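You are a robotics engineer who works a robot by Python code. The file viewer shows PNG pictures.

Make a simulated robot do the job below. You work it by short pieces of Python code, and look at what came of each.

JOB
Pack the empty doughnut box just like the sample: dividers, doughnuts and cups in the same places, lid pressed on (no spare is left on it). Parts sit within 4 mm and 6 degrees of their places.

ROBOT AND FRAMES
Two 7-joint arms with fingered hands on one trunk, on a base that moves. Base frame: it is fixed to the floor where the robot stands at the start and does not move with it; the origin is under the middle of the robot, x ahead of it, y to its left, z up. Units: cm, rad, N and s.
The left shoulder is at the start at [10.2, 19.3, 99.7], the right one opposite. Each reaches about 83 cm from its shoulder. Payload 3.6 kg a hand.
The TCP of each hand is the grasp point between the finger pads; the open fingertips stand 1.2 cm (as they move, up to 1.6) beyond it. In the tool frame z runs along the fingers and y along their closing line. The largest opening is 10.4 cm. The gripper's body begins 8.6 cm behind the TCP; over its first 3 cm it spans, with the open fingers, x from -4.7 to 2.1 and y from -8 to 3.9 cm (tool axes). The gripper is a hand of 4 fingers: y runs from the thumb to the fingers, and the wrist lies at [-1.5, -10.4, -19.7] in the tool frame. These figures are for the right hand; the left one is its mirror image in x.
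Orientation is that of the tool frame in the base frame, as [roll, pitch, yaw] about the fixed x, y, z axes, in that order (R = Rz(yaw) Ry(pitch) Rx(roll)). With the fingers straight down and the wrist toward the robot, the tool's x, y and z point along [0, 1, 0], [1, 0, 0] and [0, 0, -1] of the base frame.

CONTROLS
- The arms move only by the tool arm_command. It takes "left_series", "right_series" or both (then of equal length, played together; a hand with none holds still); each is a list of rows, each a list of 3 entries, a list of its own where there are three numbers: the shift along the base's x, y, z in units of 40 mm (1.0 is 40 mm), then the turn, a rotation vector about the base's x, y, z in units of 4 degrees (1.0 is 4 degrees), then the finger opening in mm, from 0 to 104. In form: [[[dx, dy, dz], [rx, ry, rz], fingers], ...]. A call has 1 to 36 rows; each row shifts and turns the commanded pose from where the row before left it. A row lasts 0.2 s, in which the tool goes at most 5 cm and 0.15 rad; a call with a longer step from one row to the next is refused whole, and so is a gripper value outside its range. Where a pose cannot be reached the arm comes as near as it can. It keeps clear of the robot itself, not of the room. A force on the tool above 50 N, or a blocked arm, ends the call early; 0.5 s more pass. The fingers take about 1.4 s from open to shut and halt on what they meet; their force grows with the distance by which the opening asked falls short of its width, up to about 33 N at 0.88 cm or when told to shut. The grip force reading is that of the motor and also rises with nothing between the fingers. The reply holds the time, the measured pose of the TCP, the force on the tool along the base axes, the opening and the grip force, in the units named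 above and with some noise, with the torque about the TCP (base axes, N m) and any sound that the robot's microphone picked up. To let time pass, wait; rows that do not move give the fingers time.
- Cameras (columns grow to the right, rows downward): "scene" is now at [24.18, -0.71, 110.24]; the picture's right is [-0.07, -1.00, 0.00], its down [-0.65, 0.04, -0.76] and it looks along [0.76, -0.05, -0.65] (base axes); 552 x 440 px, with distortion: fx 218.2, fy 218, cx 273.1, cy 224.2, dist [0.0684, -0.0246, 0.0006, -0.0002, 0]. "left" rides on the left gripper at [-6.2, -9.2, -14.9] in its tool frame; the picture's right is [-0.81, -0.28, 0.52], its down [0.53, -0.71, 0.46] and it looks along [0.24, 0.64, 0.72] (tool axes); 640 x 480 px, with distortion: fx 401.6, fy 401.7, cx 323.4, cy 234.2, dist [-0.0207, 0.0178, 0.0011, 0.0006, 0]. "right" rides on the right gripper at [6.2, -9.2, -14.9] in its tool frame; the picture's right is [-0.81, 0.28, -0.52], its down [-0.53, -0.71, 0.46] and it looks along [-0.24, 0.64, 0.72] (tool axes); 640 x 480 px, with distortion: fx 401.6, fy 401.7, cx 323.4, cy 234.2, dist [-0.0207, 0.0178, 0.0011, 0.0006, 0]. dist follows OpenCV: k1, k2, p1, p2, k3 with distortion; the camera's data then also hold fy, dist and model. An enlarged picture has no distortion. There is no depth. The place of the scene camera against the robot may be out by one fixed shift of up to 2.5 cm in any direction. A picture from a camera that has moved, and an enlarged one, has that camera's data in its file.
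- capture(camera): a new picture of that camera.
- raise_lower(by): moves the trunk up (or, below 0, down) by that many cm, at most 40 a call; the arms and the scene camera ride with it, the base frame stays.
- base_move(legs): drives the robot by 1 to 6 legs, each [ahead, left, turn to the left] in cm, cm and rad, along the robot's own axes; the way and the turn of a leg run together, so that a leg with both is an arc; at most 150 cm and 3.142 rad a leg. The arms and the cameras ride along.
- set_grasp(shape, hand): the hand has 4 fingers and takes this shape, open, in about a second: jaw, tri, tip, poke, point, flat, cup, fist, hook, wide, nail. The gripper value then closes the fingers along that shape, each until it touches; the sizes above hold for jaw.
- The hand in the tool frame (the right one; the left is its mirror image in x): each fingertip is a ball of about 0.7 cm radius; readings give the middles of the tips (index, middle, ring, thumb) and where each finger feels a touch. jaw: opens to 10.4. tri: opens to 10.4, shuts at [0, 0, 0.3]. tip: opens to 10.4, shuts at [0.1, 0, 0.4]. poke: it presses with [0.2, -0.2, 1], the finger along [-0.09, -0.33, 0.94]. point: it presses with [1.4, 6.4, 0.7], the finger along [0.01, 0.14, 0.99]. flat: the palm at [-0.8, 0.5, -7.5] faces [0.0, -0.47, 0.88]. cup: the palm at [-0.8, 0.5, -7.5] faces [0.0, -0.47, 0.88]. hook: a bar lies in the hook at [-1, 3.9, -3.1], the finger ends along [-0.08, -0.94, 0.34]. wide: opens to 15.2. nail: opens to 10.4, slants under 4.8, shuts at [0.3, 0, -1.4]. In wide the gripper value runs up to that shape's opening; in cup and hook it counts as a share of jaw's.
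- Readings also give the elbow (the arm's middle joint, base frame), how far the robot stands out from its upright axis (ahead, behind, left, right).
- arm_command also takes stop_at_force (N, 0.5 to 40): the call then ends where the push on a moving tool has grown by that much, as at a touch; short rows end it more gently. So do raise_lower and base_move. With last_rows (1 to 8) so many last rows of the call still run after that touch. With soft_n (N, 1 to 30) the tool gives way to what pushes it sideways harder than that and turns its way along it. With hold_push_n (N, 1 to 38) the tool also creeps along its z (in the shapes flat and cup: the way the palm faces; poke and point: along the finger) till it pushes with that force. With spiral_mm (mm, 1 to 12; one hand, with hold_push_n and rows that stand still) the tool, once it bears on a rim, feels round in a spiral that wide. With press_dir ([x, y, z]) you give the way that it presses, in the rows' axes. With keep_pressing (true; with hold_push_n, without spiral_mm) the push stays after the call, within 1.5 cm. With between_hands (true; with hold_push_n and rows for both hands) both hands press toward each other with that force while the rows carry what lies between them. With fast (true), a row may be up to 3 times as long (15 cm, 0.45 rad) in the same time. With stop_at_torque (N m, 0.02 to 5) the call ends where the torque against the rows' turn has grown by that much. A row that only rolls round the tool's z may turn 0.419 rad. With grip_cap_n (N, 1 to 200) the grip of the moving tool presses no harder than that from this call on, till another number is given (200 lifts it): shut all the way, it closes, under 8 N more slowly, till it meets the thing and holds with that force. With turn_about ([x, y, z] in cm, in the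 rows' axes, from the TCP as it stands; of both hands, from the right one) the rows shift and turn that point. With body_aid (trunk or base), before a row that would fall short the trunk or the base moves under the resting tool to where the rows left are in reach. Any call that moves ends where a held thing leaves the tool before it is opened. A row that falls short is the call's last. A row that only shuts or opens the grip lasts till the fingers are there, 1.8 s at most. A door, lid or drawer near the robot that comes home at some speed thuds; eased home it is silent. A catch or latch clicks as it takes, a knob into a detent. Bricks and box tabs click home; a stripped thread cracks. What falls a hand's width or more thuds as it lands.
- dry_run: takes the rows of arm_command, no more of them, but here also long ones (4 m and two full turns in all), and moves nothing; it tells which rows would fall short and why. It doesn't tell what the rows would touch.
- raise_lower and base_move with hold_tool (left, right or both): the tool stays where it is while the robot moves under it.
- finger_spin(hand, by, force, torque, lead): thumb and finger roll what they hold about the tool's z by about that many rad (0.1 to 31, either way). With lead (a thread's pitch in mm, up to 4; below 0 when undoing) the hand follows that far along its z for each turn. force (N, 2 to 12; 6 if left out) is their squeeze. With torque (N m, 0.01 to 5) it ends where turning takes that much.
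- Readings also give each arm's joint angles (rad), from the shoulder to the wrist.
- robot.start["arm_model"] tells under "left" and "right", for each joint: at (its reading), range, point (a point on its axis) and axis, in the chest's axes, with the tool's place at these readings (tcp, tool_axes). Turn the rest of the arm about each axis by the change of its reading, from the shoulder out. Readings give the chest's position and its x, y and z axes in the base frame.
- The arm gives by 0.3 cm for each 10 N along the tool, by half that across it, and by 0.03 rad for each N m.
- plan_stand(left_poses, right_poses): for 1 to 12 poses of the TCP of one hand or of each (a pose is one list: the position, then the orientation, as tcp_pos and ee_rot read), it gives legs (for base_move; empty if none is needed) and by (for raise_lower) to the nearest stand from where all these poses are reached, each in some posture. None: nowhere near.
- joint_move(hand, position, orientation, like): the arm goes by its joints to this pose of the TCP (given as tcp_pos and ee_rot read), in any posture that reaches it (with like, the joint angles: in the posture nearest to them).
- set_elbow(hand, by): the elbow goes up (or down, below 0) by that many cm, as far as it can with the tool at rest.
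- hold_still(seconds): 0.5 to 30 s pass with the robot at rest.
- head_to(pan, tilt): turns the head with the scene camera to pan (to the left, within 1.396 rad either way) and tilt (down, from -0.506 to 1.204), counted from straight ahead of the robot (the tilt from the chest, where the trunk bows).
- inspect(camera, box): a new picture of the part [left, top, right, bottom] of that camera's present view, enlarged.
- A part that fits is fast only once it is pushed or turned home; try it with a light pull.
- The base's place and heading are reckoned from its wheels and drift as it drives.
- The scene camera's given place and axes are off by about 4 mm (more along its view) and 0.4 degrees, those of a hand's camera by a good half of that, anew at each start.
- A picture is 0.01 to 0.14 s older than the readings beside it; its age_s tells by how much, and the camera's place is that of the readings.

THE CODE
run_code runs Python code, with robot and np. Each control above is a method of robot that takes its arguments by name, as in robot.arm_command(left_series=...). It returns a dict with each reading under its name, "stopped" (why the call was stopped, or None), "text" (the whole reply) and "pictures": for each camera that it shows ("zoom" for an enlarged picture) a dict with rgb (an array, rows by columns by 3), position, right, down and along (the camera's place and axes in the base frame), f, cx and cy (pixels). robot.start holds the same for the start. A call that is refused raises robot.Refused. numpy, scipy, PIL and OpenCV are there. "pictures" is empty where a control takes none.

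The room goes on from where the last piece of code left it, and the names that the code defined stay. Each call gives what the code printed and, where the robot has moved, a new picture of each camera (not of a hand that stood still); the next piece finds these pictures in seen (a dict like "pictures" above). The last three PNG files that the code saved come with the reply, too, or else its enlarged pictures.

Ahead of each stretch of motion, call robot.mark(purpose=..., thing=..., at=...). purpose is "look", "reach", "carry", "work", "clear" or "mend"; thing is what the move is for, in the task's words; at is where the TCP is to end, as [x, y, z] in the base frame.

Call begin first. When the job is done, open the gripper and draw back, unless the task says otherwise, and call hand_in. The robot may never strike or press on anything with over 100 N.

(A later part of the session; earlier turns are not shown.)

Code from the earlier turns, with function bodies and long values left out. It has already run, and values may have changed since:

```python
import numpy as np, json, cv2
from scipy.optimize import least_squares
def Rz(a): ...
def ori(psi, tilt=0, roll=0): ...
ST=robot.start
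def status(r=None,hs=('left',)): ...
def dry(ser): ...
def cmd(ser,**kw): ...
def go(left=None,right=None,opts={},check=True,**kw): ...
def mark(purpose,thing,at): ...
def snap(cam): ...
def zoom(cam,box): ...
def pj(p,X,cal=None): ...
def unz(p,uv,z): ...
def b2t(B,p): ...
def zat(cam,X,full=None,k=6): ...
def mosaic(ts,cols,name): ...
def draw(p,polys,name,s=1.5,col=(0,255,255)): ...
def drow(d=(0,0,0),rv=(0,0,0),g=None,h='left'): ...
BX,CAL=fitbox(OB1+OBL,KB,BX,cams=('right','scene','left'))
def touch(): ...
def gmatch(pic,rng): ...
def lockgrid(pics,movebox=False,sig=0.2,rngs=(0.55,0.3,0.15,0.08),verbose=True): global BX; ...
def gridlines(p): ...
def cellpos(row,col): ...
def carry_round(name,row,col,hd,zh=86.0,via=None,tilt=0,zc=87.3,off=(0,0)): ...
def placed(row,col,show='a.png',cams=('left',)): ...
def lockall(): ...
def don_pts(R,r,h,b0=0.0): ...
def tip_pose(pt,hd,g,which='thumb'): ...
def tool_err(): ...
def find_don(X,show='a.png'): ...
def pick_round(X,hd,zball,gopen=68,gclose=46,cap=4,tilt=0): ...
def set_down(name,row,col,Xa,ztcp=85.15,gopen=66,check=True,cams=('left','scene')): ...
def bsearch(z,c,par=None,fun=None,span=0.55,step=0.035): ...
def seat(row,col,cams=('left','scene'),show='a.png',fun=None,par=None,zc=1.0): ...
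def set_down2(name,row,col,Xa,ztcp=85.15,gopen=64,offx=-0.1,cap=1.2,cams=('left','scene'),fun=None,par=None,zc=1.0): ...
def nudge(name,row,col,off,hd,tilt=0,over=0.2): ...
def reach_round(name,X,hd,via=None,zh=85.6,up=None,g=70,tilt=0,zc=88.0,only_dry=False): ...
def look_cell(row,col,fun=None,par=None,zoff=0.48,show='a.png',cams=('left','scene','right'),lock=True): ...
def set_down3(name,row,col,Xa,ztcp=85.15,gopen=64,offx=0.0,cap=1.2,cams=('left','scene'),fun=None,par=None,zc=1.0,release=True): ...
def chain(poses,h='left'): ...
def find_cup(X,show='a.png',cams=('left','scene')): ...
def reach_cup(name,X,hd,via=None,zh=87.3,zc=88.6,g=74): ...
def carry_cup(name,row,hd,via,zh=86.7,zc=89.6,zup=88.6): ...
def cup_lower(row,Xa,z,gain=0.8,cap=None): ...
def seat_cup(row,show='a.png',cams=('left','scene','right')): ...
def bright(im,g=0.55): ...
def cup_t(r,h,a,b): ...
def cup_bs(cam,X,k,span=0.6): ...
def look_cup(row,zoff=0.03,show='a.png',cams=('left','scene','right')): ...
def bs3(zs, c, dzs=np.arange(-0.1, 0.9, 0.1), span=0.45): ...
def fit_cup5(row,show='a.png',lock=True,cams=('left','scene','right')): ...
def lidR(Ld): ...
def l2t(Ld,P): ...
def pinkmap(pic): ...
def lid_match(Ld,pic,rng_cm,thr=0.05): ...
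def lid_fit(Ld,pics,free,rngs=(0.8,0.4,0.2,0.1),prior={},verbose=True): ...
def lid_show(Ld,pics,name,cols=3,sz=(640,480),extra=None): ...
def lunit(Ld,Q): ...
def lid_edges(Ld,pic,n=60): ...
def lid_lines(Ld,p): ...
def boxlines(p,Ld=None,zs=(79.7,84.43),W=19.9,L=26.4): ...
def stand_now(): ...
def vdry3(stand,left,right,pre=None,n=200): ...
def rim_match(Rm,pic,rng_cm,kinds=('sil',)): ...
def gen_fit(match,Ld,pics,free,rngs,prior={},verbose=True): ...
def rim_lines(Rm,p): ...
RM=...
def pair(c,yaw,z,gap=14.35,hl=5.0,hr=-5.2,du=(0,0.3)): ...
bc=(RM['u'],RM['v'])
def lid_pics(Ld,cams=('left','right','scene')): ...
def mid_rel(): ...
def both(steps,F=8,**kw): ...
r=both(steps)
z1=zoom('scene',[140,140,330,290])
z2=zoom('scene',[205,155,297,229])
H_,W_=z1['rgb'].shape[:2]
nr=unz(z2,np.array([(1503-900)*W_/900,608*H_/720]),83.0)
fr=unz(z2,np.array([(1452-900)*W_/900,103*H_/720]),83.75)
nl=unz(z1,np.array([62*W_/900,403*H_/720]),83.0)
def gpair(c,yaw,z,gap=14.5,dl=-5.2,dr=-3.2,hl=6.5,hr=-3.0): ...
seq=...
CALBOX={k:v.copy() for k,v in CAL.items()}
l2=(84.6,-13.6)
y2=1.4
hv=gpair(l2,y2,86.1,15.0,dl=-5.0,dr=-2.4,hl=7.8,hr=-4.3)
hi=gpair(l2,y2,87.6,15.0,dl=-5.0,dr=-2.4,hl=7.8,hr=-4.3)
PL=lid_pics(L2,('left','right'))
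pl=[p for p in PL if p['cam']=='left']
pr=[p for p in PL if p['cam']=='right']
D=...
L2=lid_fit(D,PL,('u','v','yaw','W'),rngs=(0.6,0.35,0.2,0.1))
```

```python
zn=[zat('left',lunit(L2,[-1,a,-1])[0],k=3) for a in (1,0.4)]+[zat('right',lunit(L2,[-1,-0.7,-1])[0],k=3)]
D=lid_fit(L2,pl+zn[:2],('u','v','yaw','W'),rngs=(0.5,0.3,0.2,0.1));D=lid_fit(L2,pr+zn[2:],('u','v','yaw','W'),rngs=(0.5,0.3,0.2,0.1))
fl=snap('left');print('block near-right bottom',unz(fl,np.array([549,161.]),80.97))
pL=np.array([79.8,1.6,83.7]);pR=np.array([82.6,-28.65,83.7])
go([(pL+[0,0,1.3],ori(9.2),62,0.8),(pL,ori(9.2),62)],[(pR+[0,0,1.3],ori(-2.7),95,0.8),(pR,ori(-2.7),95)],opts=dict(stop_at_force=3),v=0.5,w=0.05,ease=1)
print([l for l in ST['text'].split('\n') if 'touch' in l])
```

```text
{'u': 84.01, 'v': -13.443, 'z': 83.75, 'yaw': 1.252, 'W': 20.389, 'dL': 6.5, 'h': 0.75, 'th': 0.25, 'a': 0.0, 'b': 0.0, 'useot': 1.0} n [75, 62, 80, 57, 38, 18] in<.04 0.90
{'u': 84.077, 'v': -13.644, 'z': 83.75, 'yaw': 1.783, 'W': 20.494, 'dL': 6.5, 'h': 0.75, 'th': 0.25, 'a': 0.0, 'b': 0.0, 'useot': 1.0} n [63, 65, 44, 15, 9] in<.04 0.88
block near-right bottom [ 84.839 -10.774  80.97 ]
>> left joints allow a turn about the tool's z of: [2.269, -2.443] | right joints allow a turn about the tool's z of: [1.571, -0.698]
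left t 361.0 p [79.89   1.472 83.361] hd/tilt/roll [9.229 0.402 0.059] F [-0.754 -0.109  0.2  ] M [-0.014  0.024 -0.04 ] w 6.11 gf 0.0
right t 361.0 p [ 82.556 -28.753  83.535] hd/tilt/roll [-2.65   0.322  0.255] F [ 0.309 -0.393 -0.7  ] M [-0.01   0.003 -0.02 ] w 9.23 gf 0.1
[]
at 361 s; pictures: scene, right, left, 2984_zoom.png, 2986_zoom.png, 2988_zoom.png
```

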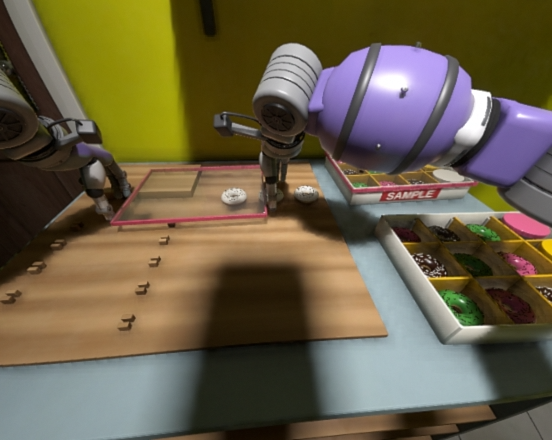

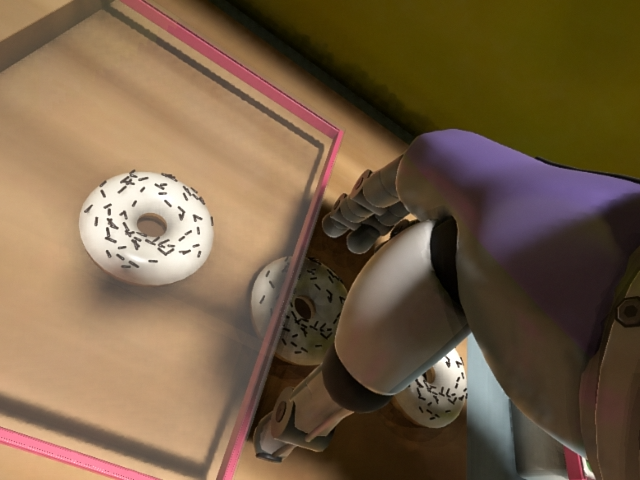

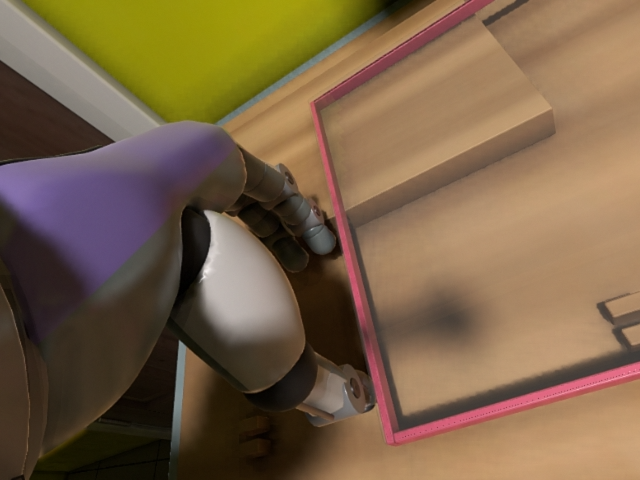

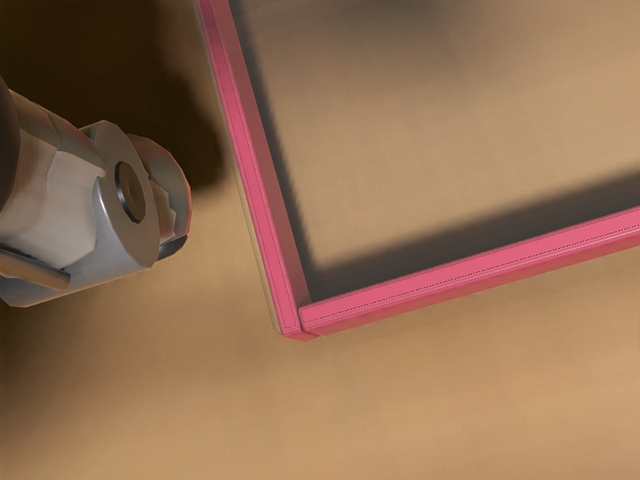

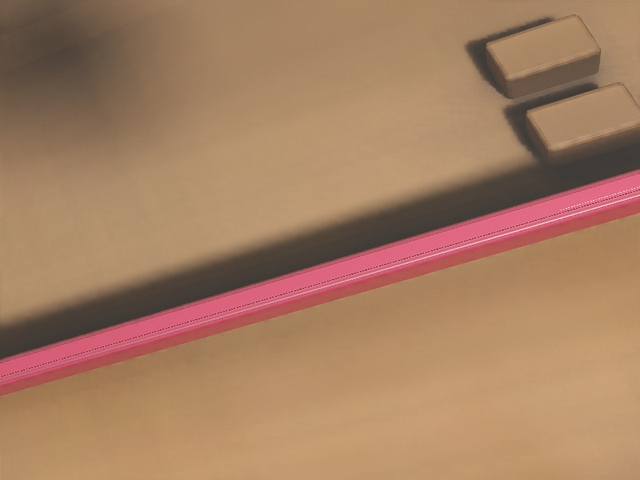

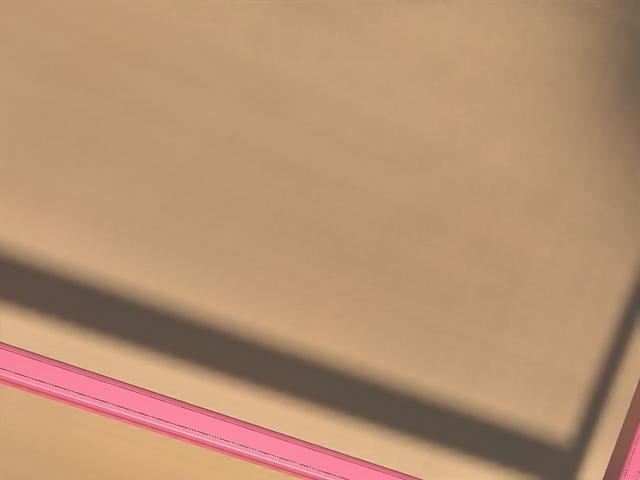

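```python
r=cmd({'left_series':[drow((-0.08,-0.08,0.15))]*2,'right_series':[drow((0,0.15,0.05),h='right')]*2},stop_at_force=4);status(r,('left','right'))
r=both([[0,0,0]]*7,F=20);print(ST['left_fingertips'],ST['right_fingertips'])
Z=[zat('left',[83.5,0.3,83.5],k=4),zat('left',[76,0.3,83.5],k=4),zat('right',[88,-27.5,83.5],k=4),zat('right',[77,-27.5,83.5],k=4),zat('scene',[79,0.3,83.3],k=6),zat('scene',[79,-27.5,83.3],k=6)]
mosaic([cv2.resize(bright(z['rgb'],0.65),(640,480)) for z in Z],3,'a.png')
```

```text
>> left joints allow a turn about the tool's z of: [2.269, -2.443] | right joints allow a turn about the tool's z of: [1.571, -0.698]
left t 361.8 p [79.581  1.438 83.671] hd/tilt/roll [9.109 0.351 0.037] F [0.419 0.405 1.1  ] M [-0.024  0.027  0.01 ] w 6.11 gf 0.0
right t 361.8 p [ 82.639 -28.495  83.82 ] hd/tilt/roll [-2.653  0.476  0.348] F [0.464 0.186 0.6  ] M [-0.003 -0.01  -0.01 ] w 9.23 gf 0.1
>> left joints allow a turn about the tool's z of: [2.269, -2.443] | right joints allow a turn about the tool's z of: [1.396, -0.873]
left t 363.7 p [79.71   0.515 83.704] hd/tilt/roll [9.763 0.313 0.582] F [-3.108 24.334  2.7  ] M [ 0.007 -0.012 -0.14 ] w 6.32 gf 0.0
right t 363.7 p [ 82.623 -27.642  83.662] hd/tilt/roll [-3.323  0.534 -0.329] F [  2.078 -23.54    0.1  ] M [ 0.055 -0.066  0.24 ] w 9.3 gf 0.1
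['left_mean force: [-4.88, 13.4, 0.95]', 'left_touch: [[-1.2, 3.78, 0.28], -, -, [-0.13, -4.03, 0.17]]', 'right_mean force: [4.64, -13.05, 0.84]', 'right_touch: [[0.81, 5.31, -0.18], -, -, [0.02, -5.38, -0.21]]']
[[-0.84, 3.78, 0.41], [0.78, 3.78, 0.4], [2.51, -0.69, -5.52], [0.51, -3.94, 0.21]] [[0.41, 5.46, 0.38], [-1.03, 5.42, 0.41], [-2.72, 5.38, 0.08], [-0.52, -5.49, 0.12]]
at 364 s; pictures: scene, right, left, a.png
```

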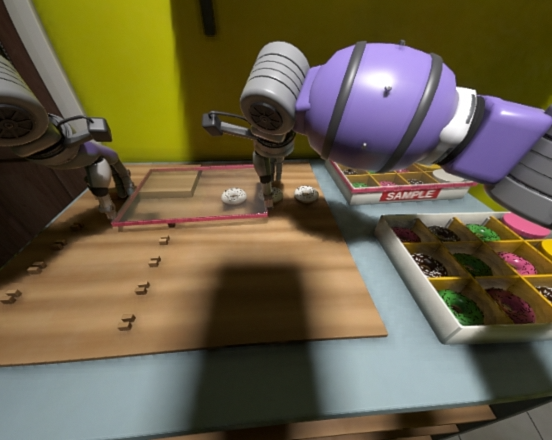

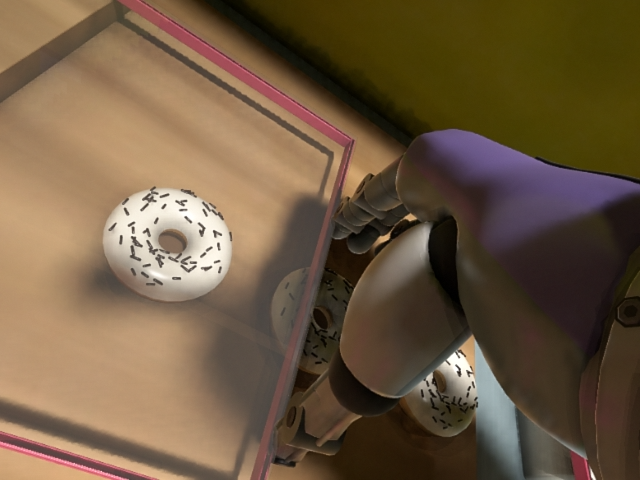

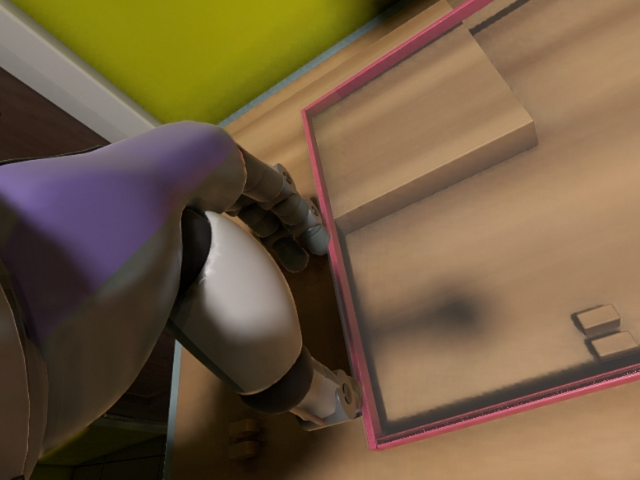

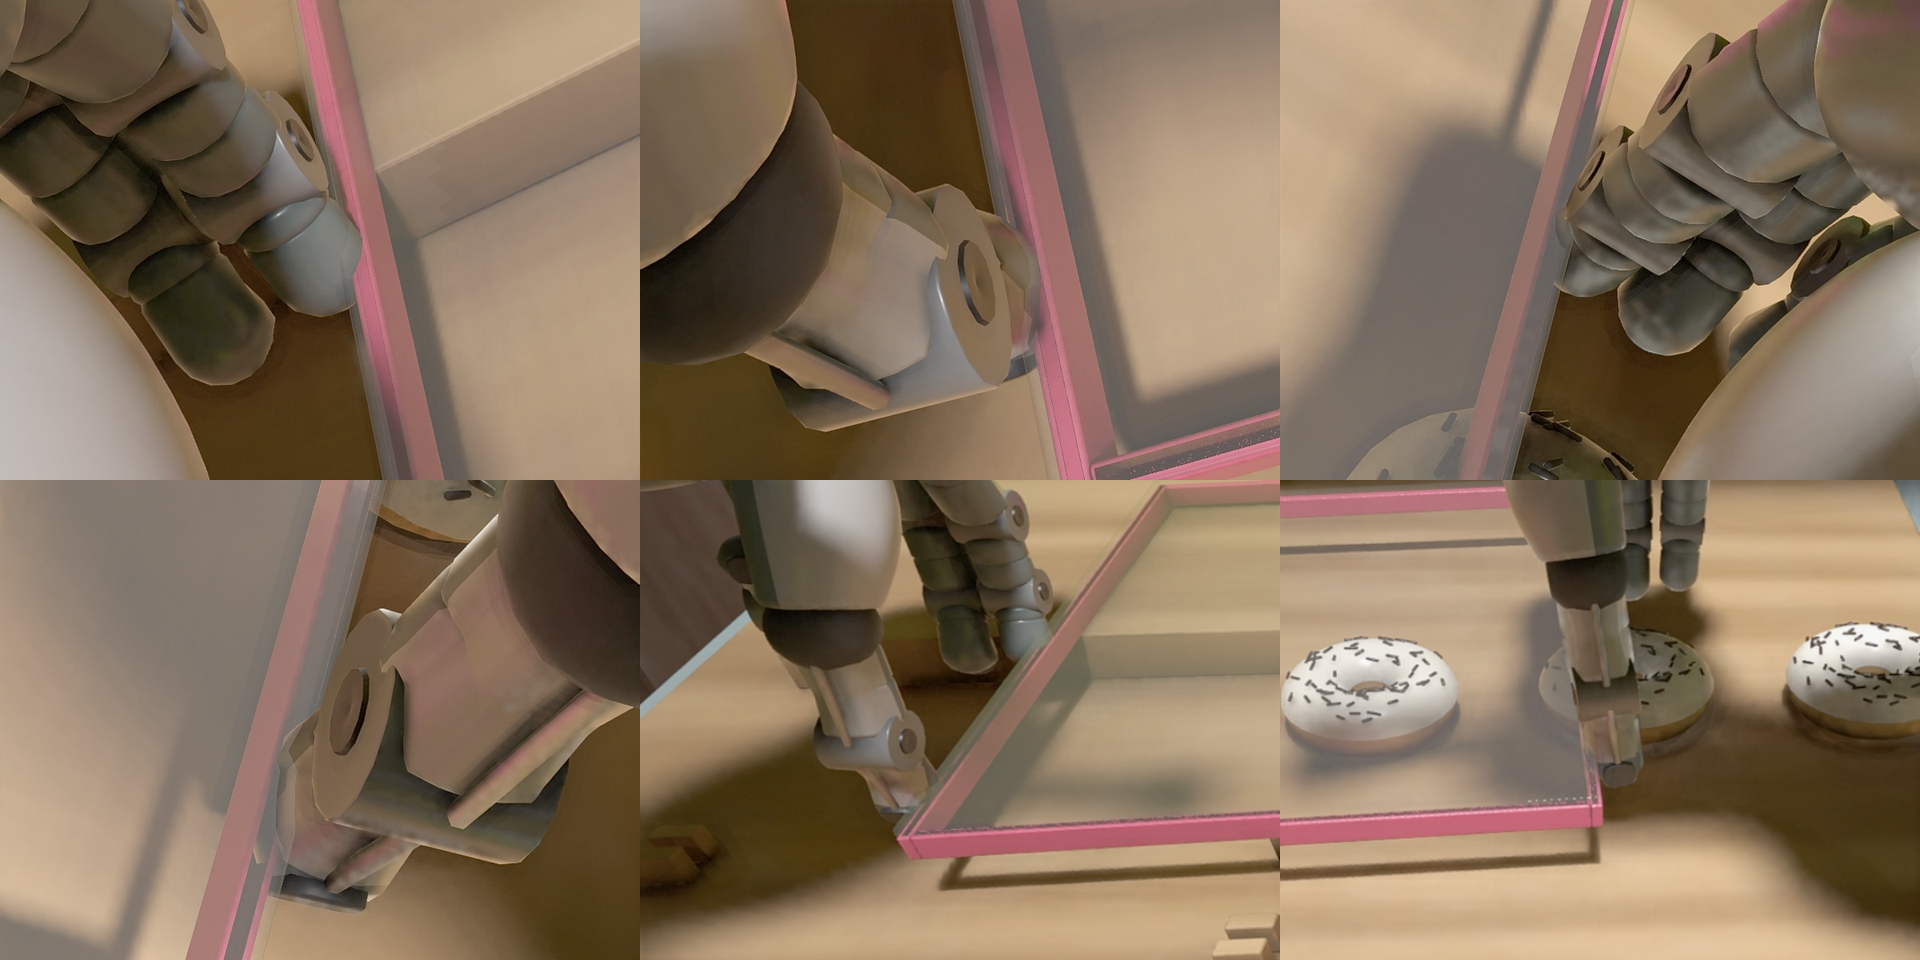

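```python
def lid_in_hand(Ld,free=('u','v','yaw'),show='a.png',rngs=(0.6,0.35,0.2,0.1)):
    P=lid_pics(Ld,('left','right'))+[zat('left',lunit(Ld,[-1,a,-1])[0],k=3) for a in (1,0.4)]+[zat('right',lunit(Ld,[-1,-0.7,-1])[0],k=3)]
    D=lid_fit(Ld,P,free,rngs=rngs)
    if show: lid_show(D,P,show,4,(480,360))
    return D,P
def ramp(N,e):
    k=np.arange(N)+0.5;sp=np.sin(np.pi/2*np.minimum(1,np.minimum(k,N-k)/e))**1.5;return sp/sp.sum()
mark('carry','lid',gpair(bc,-1.2,84.4,14.1,dl=-4.4,dr=-1.5)[0][0])
r=both([[0,0,3.3*s] for s in ramp(9,3.5)],F=20)
L3,P=lid_in_hand(dict(L2,W=20.42,z=87.05))
D=np.array([RM['u']-L3['u'],RM['v']-L3['v'],0]);dyaw=RM['yaw']-L3['yaw'];print(D,dyaw)
tl,tr=touch(),ST['right_touch'];assert tl and tl[0] and tl[3] and tr[0] and tr[3]
r=both([(D*0.5*s,np.array([0,0,dyaw*0.5*s])) for s in ramp(30,7)],F=20)
```

```text
>> left joints allow a turn about the tool's z of: [2.269, -2.269] | right joints allow a turn about the tool's z of: [1.396, -0.873]
left t 366.0 p [79.77   0.687 87.026] hd/tilt/roll [9.768 0.254 0.231] F [-0.535 15.776 -0.7  ] M [0.028 0.065 0.12 ] w 5.77 gf 2.4
right t 366.0 p [ 82.559 -27.625  86.885] hd/tilt/roll [-3.041  0.345 -0.177] F [  0.188 -14.751  -1.   ] M [-0.009  0.044  0.14 ] w 9.3 gf 0.1
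['left_touch: [[-0.98, 3.82, 0.29], -, -, [0.19, -3.67, 0.06]]', 'right_touch: [[1.15, 5.23, -0.01], -, -, [0.39, -5.32, -0.17]]']
{'u': 83.807, 'v': -13.332, 'z': 87.05, 'yaw': 1.094, 'W': 20.42, 'dL': 6.5, 'h': 0.75, 'th': 0.25, 'a': 0.0, 'b': 0.0, 'useot': 1.0} n [74, 48, 70, 34, 43, 59, 14, 21] in<.04 0.83
[-22.348 -46.785   0.   ] -2.320273181039876
>> left joints allow a turn about the tool's z of: [4.189, -2.094] | right joints allow a turn about the tool's z of: [5.411, -0.524]
left t 372.4 p [ 68.815 -22.781  86.994] hd/tilt/roll [8.682 0.048 0.694] F [-0.74  16.556 -1.3  ] M [0.01  0.039 0.11 ] w 6.17 gf 0.3
right t 372.4 p [ 70.991 -50.928  86.958] hd/tilt/roll [-4.313  0.035 -0.208] F [  0.804 -17.09    0.5  ] M [ 0.021 -0.037  0.07 ] w 9.1 gf 0.0
['left_touch: [[-1.03, 3.83, 0.21], -, -, [0.17, -3.82, 0.21]]', 'right_touch: [[1.01, 5.36, -0.11], -, -, [0.1, -5.27, -0.01]]']
at 372 s; pictures: scene, right, left, a.png
```

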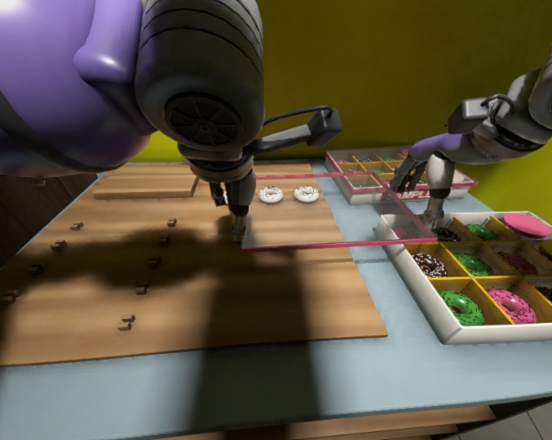

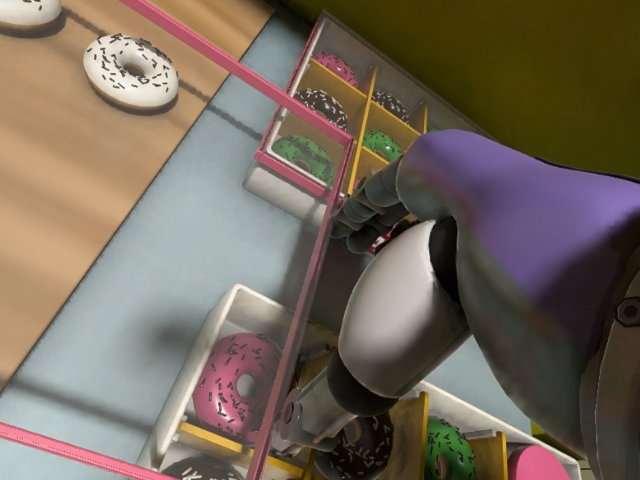

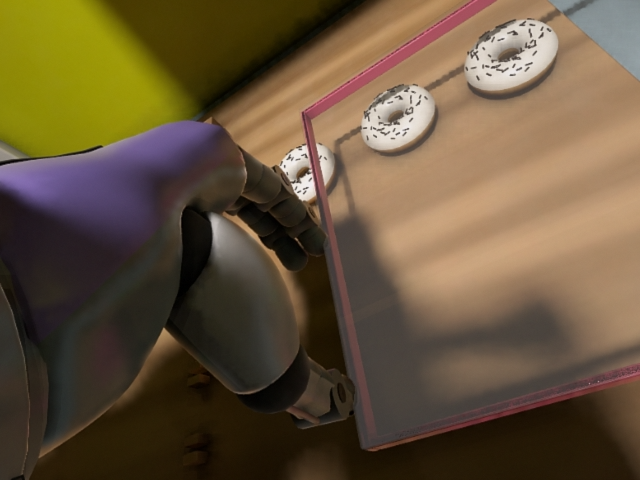

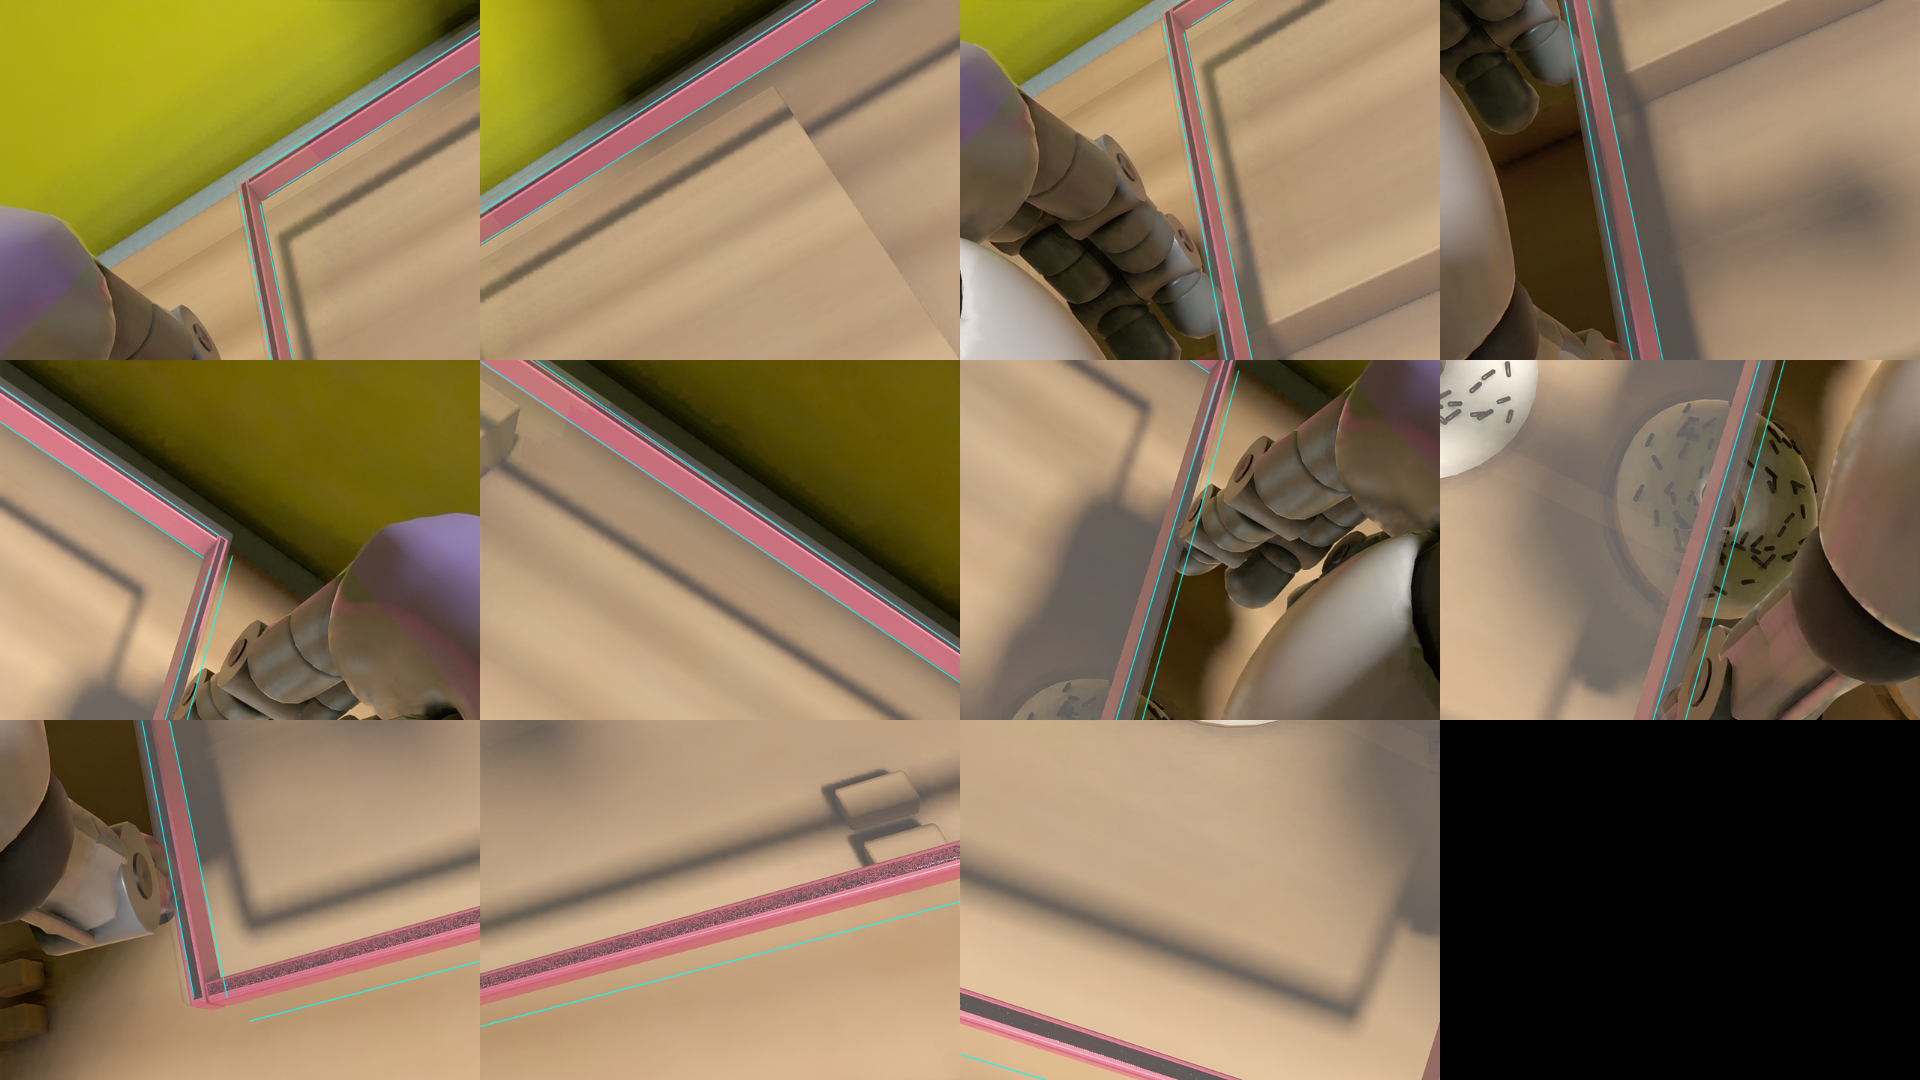

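```python
D2=D*0.5+[-0.4,0,0]
steps=[(D2*s,np.array([0,0,dyaw*0.5*s])) for s in ramp(30,7)]
ser2={'left_series':[drow(d,rv) for d,rv in steps]+[drow((0,0,-2.8))],'right_series':[drow(d,rv,h='right') for d,rv in steps]+[drow((0,0,-2.8),h='right')]}
t=dry(ser2);print(t);assert 'every row is in reach' in t
r=both(steps,F=20)
```

```text
every row is in reach
>> left joints allow a turn about the tool's z of: [2.967, 0.0] | right joints allow a turn about the tool's z of: [1.396, 0.0]
left t 378.9 p [ 57.432 -46.264  87.05 ] hd/tilt/roll [7.313 0.257 0.626] F [-1.586 15.333 -1.   ] M [0.059 0.067 0.15 ] w 6.15 gf 0.8
right t 378.9 p [ 58.868 -74.513  86.987] hd/tilt/roll [-5.633  0.212 -0.024] F [  0.773 -16.047  -0.9  ] M [-0.005 -0.019  0.05 ] w 8.85 gf 0.0
['left_touch: [[-0.94, 3.79, 0.31], -, -, [0.08, -3.73, 0.19]]', 'right_touch: [[0.9, 5.52, -0.01], -, -, [0.1, -5.14, -0.06]]']
at 379 s; pictures: scene, right, left
```

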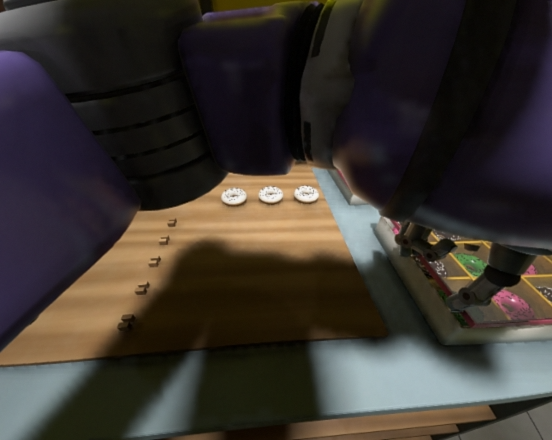

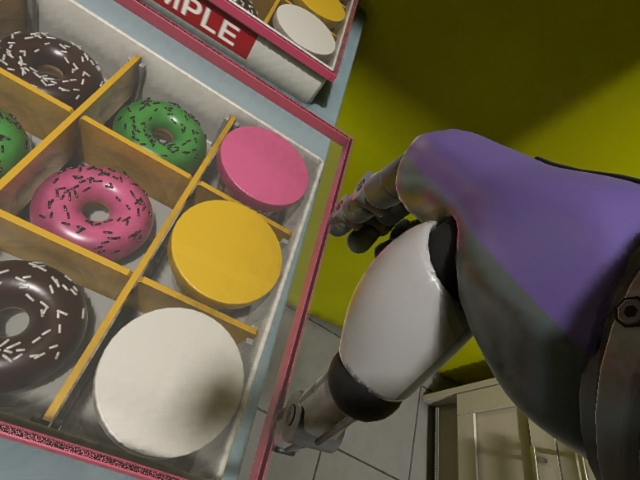

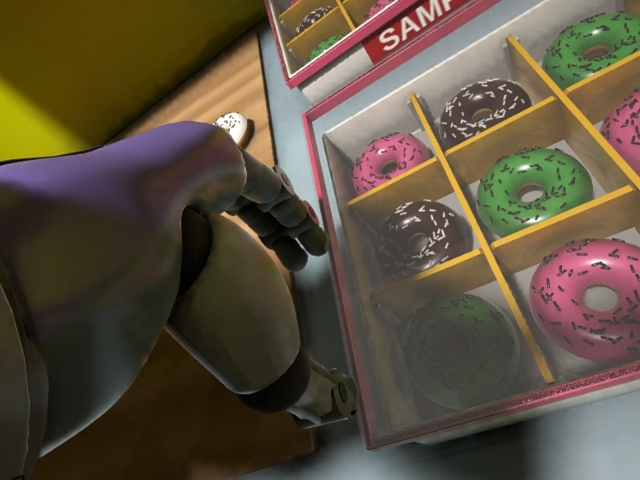

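```python
def cam_on_box(cam,pics,sig=0.3,rngs=(0.5,0.25,0.12,0.08),userim=True):
    c0=CAL[cam].copy();x=np.zeros(6)
    for rg_ in rngs:
        Ms=[]
        for p in pics:
            dist=np.linalg.norm(p['position']-[BX['u'],BX['v'],84]);m=gmatch(p,max(2,rg_*p['f']/dist))
            if m is not None and len(m[0]): Ms.append((p,b2t(BX,m[0]),m[1],m[2],np.full(len(m[0]),dist/p['f'])))
            if userim and rg_<0.2:
                m=rim_match(RM,p,rg_)
                if m is not None: Ms.append((p,lunit(RM,m[0]),m[1],m[2],m[3]))
        def f(x,raw=False):
            cal=dict(CAL);cal[cam]=c0+x;e=np.concatenate([((np.atleast_2d(pj(p,X,cal))-q)*n).sum(1)*k for p,X,q,n,k in Ms])
            if raw: return e
            s_=rg_/4;return np.r_[np.sign(e)*np.sqrt(np.log1p((e/s_)**2))*s_/0.06,x/sig]
        x=least_squares(f,x).x;CAL[cam]=c0+x
    e=f(x,True);print(cam,'n',len(e),'in<.04 %.2f'%np.mean(abs(e)<0.04),CAL[cam])
LBOX=[[280,70,480,220],[440,0,640,150],[300,190,500,340],[330,320,530,470],[440,280,640,430],[440,130,640,280]]
RBOX=[[180,90,380,240],[0,0,200,150],[160,210,360,360],[130,330,330,480],[0,330,200,480],[0,150,200,300]]
def measure_lid(Ld,free=('u','v','z','yaw','a','b'),rngs=(0.6,0.35,0.2,0.1),show='a.png',prior={}):
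    PLz=[zoom('left',b) for b in LBOX];PRz=[zoom('right',b) for b in RBOX]
    cam_on_box('left',PLz);cam_on_box('right',PRz)
    P=PLz[:5]+PRz[:5];D=lid_fit(Ld,P,free,rngs=rngs,prior=prior)
    o=Rz(-np.radians(RM['yaw']))@np.array([D['u']-RM['u'],D['v']-RM['v'],0])
    print('lid vs rim: du,dv',o[:2],'dyaw %.2f'%(D['yaw']-RM['yaw']),'skirt bottom corners over rim FL,FR,NL,NR',lunit(D,[[1,1,-1],[1,-1,-1],[-1,1,-1],[-1,-1,-1]])[:,2]-RM['z'])
    if show: mosaic([cv2.resize(draw(dict(p,rgb=bright(p['rgb'],0.7)),lid_lines(D,p)+rim_lines(RM,p),None,1),(600,450)) for p in (PLz[0],PLz[2],PLz[3],PRz[0],PRz[2],PRz[3])],3,show)
    return D,P
CAL.update({k:v.copy() for k,v in CALBOX.items()})
L4,P4=measure_lid(dict(L3,u=RM['u'],v=RM['v'],yaw=RM['yaw'],z=86.9),rngs=(0.8,0.5,0.3,0.2,0.1))
L4b=lid_fit(L4,P4,('u','v','z','yaw','a','b','W','h','th'),rngs=(0.15,0.1))
```

```text
left n 272 in<.04 0.98 [ 0.098  0.42   0.072 -0.025 -0.121  0.307]
right n 310 in<.04 0.83 [-0.079 -0.121 -0.361  0.444  0.227  0.339]
{'u': 61.378, 'v': -60.343, 'z': 86.883, 'yaw': -0.856, 'W': 20.42, 'dL': 6.5, 'h': 0.75, 'th': 0.25, 'a': -0.905, 'b': 0.735, 'useot': 1.0} n [74, 13, 42, 26, 14, 74, 20, 50, 30] in<.04 0.97
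lid vs rim: du,dv [-0.077 -0.228] dyaw 0.37 skirt bottom corners over rim FL,FR,NL,NR [1.392 1.817 1.654 2.079]
{'u': 61.603, 'v': -60.349, 'z': 86.582, 'yaw': -0.839, 'W': 20.746, 'dL': 6.5, 'h': 0.751, 'th': 0.304, 'a': -0.834, 'b': 0.502, 'useot': 1.0} n [75, 12, 44, 25, 14, 74, 18, 50, 34, 12] in<.04 0.95
at 379 s; pictures: a.png
```

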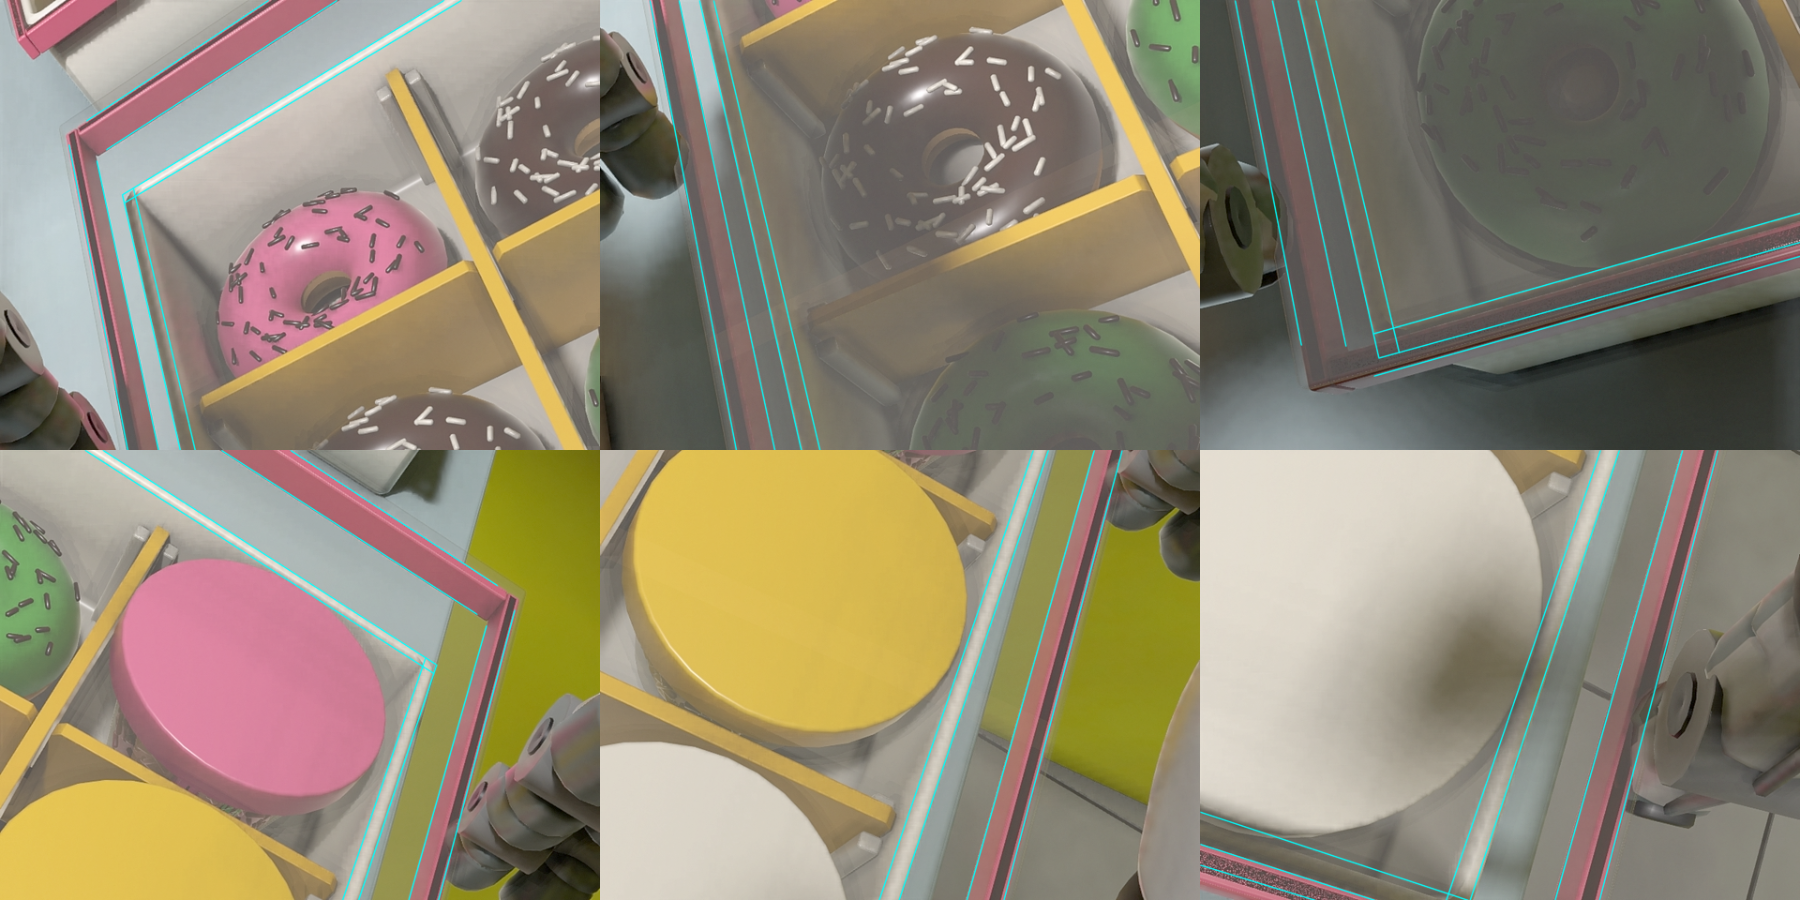

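```python
PRz=[zoom('right',b) for b in RBOX];PLz=[zoom('left',b) for b in LBOX]
def dm(p):
    im=draw(dict(p,rgb=bright(p['rgb'],0.8)),gridlines(p)+rim_lines(RM,p),None,1).copy()
    dist=np.linalg.norm(p['position']-[BX['u'],BX['v'],84]);m=gmatch(p,max(2,0.12*p['f']/dist))
    if m is not None:
        for q in m[1]: cv2.circle(im,(int(q[0]),int(q[1])),2,(255,0,0),-1)
    m=rim_match(RM,p,0.12)
    if m is not None:
        for q in m[1]: cv2.circle(im,(int(q[0]),int(q[1])),2,(0,0,255),-1)
    return im
mosaic([dm(p) for p in PRz],3,'a.png');mosaic([dm(p) for p in PLz],3,'b.png')
```

```text
at 379 s; pictures: a.png, b.png
```

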